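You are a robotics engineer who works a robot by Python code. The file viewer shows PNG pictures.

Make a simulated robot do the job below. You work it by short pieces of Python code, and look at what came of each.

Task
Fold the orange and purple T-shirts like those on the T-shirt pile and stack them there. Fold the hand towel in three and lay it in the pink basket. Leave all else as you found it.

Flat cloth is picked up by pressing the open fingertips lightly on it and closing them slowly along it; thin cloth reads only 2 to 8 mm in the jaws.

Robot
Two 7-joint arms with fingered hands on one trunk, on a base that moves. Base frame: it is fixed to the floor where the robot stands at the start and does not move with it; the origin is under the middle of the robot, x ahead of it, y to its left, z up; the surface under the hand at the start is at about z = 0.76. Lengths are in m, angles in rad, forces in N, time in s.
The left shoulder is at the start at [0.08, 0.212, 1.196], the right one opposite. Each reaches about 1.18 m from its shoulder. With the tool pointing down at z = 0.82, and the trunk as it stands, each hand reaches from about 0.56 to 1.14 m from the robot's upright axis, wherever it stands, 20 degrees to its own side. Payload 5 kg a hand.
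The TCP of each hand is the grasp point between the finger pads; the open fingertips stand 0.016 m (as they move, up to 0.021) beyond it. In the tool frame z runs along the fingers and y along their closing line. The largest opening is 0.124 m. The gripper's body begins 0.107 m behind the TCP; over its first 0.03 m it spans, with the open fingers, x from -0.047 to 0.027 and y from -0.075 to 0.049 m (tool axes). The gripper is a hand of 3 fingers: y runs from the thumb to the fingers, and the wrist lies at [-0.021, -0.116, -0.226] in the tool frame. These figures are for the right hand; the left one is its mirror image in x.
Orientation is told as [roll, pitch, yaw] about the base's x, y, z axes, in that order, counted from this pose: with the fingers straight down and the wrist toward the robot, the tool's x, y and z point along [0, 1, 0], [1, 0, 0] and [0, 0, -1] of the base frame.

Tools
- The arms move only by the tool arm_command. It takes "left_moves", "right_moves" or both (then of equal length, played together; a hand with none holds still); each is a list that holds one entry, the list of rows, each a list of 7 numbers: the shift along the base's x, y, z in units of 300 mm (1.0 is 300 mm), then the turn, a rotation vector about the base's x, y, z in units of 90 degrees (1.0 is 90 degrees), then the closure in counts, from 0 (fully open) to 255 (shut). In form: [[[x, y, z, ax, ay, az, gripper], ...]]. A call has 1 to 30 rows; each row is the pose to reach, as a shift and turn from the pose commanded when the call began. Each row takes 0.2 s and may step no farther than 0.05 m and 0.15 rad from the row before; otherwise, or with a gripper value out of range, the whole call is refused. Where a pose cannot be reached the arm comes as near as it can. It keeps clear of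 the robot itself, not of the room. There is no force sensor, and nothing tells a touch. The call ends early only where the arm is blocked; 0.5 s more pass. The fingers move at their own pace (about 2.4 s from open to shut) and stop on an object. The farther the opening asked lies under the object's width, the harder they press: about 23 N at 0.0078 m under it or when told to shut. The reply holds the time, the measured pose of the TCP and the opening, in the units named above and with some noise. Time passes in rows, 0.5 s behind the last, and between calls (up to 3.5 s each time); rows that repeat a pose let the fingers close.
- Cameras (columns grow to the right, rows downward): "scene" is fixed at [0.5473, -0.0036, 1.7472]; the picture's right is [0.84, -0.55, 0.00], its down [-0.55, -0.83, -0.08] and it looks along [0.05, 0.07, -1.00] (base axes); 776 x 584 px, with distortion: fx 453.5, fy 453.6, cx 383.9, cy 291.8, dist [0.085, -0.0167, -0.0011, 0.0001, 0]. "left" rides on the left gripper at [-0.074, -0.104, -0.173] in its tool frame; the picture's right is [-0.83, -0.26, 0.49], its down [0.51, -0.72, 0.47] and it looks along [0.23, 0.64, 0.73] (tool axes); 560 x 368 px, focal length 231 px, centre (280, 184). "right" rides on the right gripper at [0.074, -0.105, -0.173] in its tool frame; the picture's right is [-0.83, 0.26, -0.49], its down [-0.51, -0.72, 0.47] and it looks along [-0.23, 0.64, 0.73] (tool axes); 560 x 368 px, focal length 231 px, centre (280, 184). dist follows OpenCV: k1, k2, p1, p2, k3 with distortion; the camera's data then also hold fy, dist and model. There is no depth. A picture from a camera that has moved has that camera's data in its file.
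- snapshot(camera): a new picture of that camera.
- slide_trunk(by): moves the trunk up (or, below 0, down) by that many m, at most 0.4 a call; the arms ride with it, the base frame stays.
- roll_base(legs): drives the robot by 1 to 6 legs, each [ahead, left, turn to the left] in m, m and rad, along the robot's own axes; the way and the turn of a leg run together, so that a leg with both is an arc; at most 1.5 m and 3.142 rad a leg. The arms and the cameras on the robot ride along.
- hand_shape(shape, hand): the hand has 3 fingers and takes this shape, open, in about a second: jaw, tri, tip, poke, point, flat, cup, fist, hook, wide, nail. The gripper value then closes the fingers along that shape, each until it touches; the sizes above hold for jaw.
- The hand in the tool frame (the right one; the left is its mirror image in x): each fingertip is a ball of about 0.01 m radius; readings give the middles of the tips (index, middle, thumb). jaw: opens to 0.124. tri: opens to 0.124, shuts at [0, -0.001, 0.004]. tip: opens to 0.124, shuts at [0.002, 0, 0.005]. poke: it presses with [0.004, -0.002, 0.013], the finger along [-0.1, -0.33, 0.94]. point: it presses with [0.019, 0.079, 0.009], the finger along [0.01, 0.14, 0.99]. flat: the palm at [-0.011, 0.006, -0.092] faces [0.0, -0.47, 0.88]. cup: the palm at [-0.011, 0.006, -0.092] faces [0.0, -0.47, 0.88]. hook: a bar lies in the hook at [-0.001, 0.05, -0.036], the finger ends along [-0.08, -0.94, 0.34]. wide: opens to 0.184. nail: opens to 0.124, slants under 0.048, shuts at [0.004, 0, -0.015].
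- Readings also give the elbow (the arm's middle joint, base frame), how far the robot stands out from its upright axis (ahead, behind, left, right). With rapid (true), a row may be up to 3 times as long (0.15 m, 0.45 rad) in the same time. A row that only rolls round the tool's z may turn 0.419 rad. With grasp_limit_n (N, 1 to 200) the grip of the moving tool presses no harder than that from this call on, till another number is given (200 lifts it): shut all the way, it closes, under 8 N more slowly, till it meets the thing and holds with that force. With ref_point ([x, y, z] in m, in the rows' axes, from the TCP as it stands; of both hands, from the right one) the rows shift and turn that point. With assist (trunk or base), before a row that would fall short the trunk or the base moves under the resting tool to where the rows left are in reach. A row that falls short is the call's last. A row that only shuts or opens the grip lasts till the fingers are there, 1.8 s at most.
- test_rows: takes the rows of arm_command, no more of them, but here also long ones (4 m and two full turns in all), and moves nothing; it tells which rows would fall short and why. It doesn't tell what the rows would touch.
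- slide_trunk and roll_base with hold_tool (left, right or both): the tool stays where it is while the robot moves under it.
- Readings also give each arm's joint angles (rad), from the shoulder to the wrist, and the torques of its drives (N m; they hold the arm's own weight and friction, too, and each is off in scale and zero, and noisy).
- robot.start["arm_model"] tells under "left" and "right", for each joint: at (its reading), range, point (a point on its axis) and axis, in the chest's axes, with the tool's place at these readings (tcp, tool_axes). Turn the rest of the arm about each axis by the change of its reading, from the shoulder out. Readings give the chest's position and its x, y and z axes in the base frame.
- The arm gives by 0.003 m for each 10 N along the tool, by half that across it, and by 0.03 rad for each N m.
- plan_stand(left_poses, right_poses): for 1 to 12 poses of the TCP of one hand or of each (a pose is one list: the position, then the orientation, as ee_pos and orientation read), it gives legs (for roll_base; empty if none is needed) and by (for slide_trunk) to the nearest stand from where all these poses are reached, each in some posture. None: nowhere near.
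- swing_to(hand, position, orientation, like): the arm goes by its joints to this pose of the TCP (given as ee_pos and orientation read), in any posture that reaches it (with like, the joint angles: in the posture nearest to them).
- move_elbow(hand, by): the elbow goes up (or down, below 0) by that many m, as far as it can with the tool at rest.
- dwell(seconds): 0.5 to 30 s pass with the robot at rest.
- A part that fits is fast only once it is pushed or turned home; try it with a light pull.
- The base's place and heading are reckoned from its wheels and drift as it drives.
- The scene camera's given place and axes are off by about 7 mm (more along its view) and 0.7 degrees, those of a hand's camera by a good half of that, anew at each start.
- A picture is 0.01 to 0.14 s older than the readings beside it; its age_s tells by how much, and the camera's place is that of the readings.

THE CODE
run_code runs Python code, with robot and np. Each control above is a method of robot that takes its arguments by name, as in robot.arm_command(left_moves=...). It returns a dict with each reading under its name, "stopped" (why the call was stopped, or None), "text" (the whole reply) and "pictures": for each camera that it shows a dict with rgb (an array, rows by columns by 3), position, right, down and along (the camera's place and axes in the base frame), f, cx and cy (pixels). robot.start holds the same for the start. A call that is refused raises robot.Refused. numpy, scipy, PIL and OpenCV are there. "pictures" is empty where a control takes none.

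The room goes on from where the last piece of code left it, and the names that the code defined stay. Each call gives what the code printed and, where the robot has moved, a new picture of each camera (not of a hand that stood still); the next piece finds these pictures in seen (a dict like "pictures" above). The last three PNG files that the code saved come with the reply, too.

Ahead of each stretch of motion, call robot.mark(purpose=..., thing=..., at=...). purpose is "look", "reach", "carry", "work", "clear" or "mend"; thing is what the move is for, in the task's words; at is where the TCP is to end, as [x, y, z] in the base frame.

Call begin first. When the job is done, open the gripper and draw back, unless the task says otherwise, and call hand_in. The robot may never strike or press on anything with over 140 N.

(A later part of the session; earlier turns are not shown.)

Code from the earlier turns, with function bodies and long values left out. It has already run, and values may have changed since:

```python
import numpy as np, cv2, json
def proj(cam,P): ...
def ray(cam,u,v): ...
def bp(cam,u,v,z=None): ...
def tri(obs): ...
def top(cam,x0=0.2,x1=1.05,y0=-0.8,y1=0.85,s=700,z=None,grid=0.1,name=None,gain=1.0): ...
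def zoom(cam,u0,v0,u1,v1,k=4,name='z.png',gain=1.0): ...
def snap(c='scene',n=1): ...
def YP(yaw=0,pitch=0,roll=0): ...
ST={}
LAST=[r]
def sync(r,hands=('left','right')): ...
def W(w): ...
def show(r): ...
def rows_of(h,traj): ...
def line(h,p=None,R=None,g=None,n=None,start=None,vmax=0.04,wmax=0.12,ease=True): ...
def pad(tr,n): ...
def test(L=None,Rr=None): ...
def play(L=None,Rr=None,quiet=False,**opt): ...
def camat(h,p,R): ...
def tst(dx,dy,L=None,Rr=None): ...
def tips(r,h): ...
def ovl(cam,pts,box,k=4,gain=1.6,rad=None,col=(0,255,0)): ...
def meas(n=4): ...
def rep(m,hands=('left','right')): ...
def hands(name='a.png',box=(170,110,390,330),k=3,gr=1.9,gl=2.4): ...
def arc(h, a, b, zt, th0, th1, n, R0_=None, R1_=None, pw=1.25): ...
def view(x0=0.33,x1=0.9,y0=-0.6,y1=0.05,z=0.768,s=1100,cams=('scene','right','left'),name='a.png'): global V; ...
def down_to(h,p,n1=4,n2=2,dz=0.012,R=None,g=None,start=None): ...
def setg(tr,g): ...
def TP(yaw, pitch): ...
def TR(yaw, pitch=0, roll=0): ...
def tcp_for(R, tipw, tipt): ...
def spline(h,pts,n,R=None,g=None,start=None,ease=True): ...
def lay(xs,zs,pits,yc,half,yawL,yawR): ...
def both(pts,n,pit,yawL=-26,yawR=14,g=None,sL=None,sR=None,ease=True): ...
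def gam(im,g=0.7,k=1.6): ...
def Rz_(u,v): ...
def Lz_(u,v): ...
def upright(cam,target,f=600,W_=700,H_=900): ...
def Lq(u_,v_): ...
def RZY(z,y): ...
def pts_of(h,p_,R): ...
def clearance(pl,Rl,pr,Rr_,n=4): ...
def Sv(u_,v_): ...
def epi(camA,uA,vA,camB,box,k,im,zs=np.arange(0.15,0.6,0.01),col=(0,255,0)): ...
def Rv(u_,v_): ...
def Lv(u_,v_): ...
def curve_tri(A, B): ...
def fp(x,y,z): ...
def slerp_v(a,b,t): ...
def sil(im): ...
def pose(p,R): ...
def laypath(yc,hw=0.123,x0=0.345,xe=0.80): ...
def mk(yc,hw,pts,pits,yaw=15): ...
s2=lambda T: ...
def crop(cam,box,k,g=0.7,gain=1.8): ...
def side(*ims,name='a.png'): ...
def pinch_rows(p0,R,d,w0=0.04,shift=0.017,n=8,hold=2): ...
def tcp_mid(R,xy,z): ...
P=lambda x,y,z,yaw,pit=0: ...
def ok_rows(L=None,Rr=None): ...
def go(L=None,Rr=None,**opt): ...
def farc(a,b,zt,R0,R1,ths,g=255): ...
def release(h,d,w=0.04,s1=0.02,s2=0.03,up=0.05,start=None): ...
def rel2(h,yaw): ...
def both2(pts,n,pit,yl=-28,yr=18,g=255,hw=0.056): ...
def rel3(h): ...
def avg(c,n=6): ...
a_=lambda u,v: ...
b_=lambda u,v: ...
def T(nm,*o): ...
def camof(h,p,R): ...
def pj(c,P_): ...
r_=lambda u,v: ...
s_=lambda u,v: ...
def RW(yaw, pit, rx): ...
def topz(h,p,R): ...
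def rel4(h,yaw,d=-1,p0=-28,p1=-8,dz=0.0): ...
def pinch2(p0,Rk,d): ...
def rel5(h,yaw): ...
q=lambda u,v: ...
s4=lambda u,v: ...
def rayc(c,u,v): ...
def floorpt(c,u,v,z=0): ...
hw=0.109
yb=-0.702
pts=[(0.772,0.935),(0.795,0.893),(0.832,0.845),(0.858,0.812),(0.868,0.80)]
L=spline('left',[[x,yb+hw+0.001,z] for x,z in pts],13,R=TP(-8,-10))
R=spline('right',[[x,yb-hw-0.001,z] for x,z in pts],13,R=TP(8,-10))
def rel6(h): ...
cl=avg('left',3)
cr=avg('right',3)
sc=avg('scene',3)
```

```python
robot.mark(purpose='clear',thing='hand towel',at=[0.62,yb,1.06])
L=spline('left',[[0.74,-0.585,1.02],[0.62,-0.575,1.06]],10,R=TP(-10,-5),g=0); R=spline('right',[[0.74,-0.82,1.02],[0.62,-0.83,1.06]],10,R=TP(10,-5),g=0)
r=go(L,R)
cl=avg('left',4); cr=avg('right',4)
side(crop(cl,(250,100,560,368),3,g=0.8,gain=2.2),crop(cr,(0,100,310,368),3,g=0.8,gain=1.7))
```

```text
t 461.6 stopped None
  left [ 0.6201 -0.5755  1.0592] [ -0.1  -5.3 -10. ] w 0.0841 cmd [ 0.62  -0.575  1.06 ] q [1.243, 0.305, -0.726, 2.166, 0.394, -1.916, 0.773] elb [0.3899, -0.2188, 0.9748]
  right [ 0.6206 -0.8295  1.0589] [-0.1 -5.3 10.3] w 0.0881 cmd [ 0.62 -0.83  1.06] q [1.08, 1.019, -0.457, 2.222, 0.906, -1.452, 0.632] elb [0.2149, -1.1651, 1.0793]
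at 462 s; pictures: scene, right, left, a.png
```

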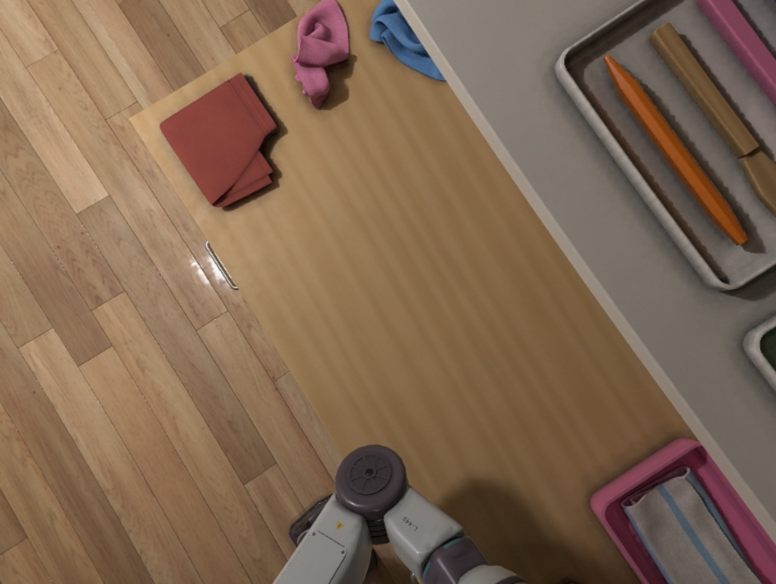

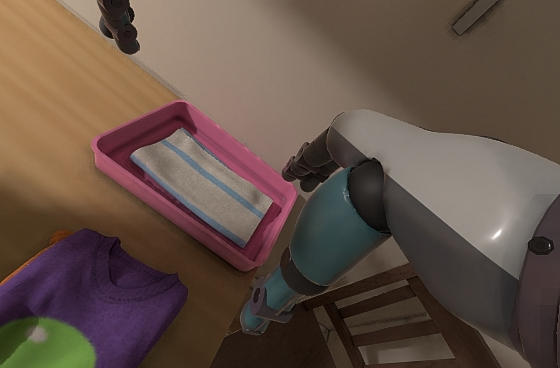

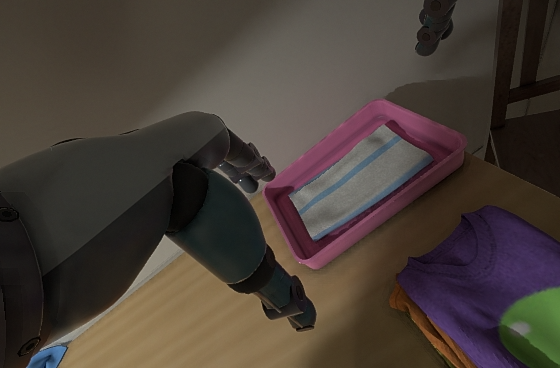

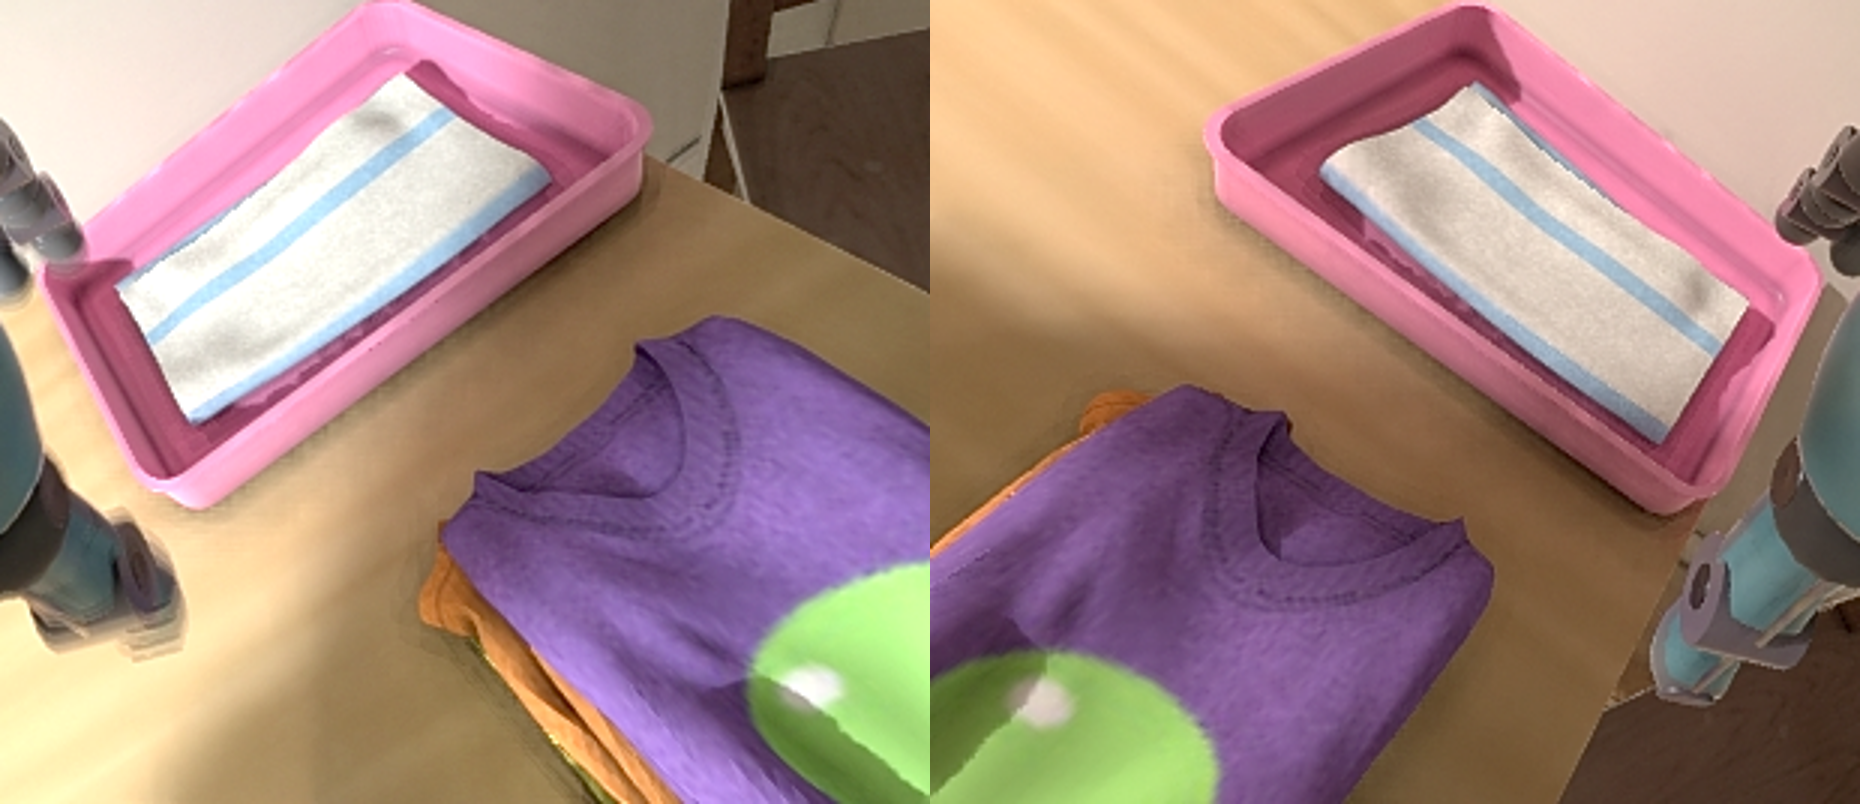

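```python
T('collar L',(cl,409,257.7),(cr,117.7,237.3)); T('collar R',(cl,462.3,214.7),(cr,177.3,272.7))
T('shoulder L',(cl,397,277),(cr,85,228)); T('shoulder R',(cl,489,205.5),(cr,187.5,291))
robot.mark(purpose='clear',thing='T-shirt pile',at=[0.40,yb,1.06])
r=robot.roll_base(legs=[[-0.22,0,0]]); sync(r); LAST[0]=r
print(r['stopped'],r['robot x, y, heading'],r['left_width'],r['right_width'])
cl=avg('left',4); cr=avg('right',4)
side(crop(cl,(250,100,560,368),3,g=0.8,gain=2.0),crop(cr,(0,100,310,368),3,g=0.8,gain=1.6))
ta=top(cl,0.33,0.68,-0.88,-0.56,s=2000,z=0.85,grid=0.05,name='b.png',gain=2.0)
```

```text
collar L [ 0.61  -0.676  0.826] [0.0012, 0.0012]
collar R [ 0.617 -0.777  0.826] [0.0009, 0.0009]
shoulder L [ 0.592 -0.643  0.845] [0.002, 0.002]
shoulder R [ 0.603 -0.806  0.837] [0.002, 0.002]
None [-0.2523, -0.5493, -0.006] 0.1192 0.1181
at 465 s; pictures: scene, right, left, a.png, b.png
```

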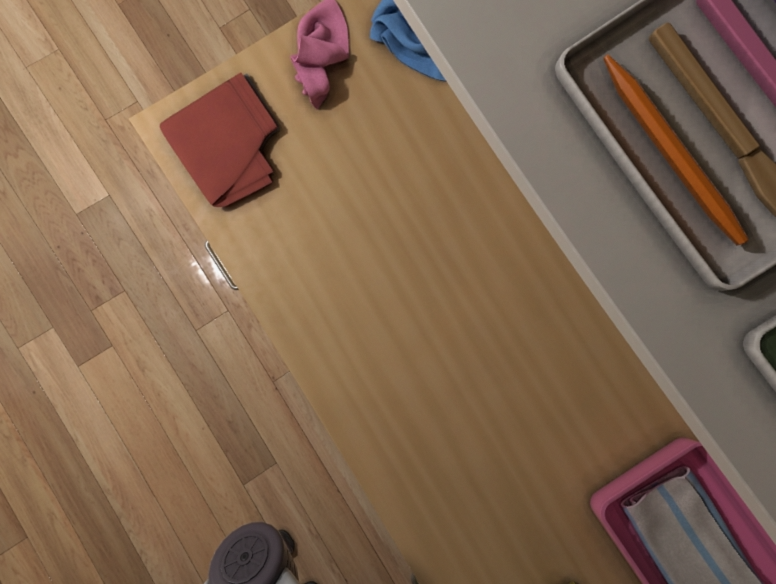

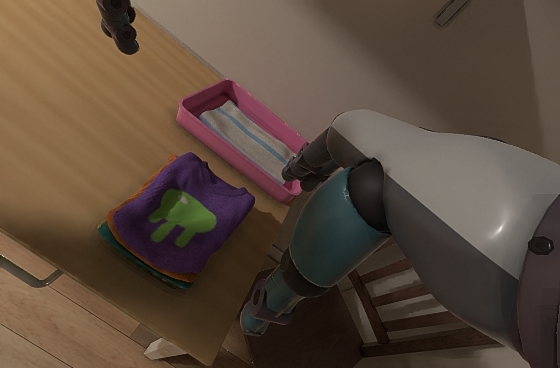

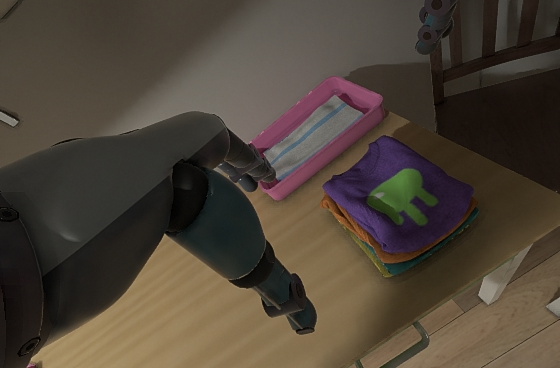

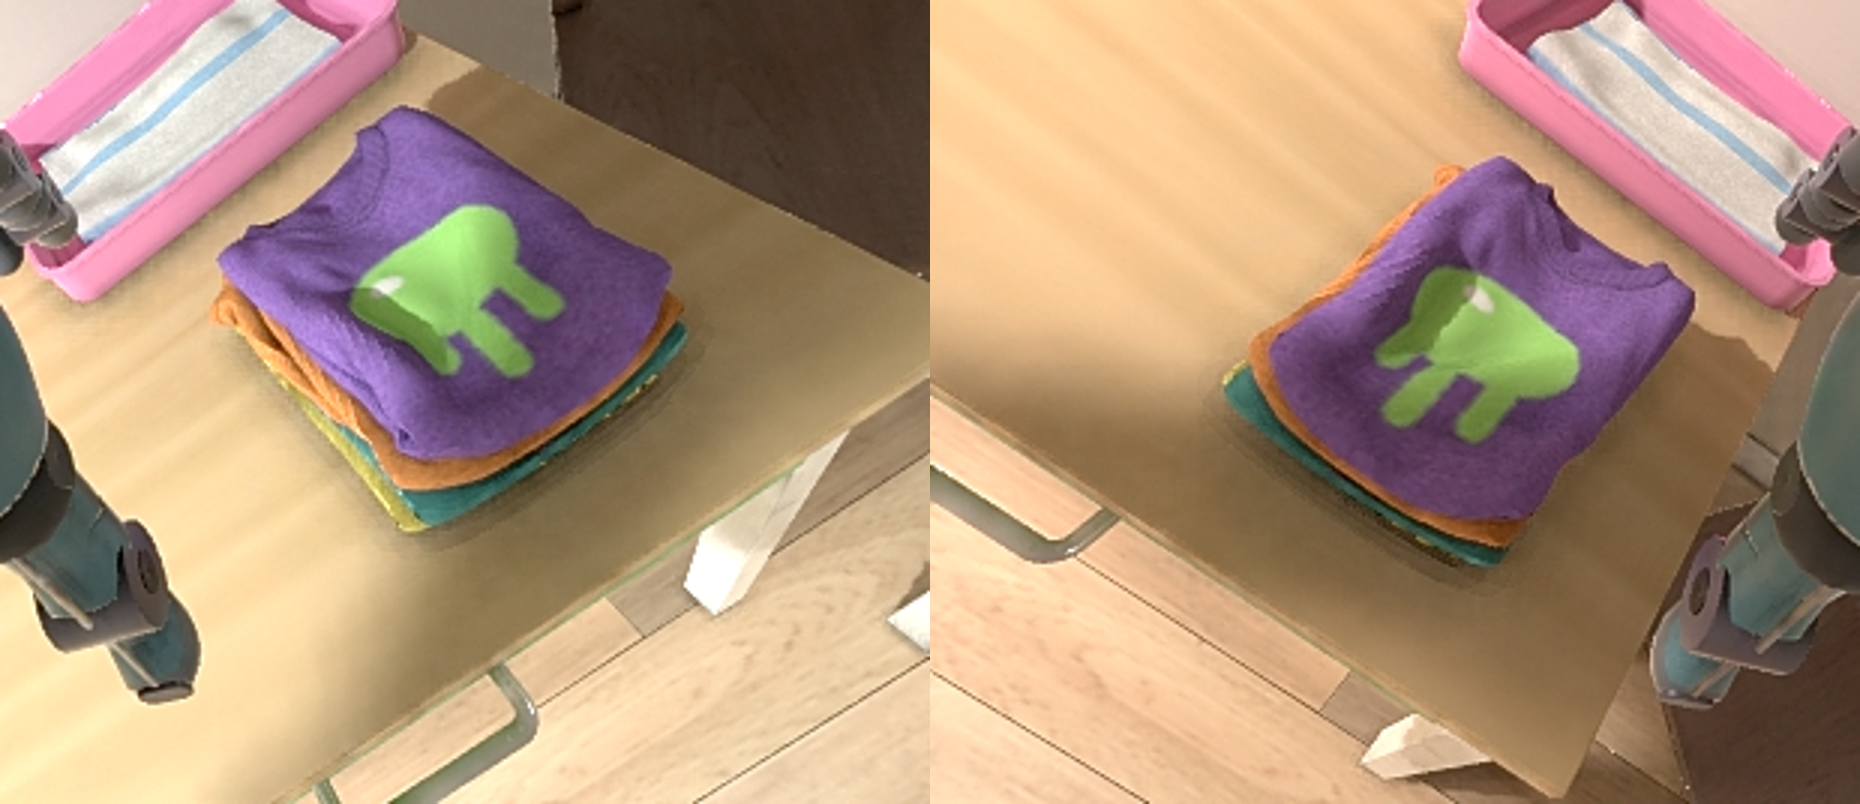

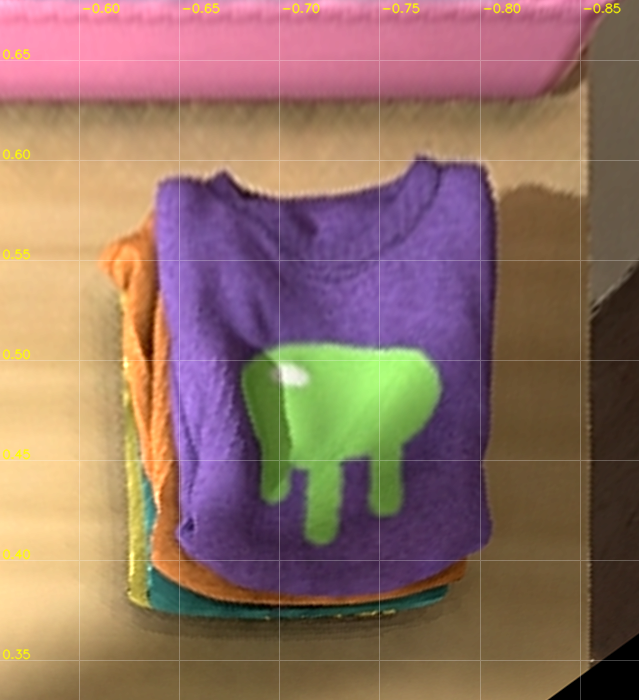

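Request:
hand_in()

```text
Handed in.
```

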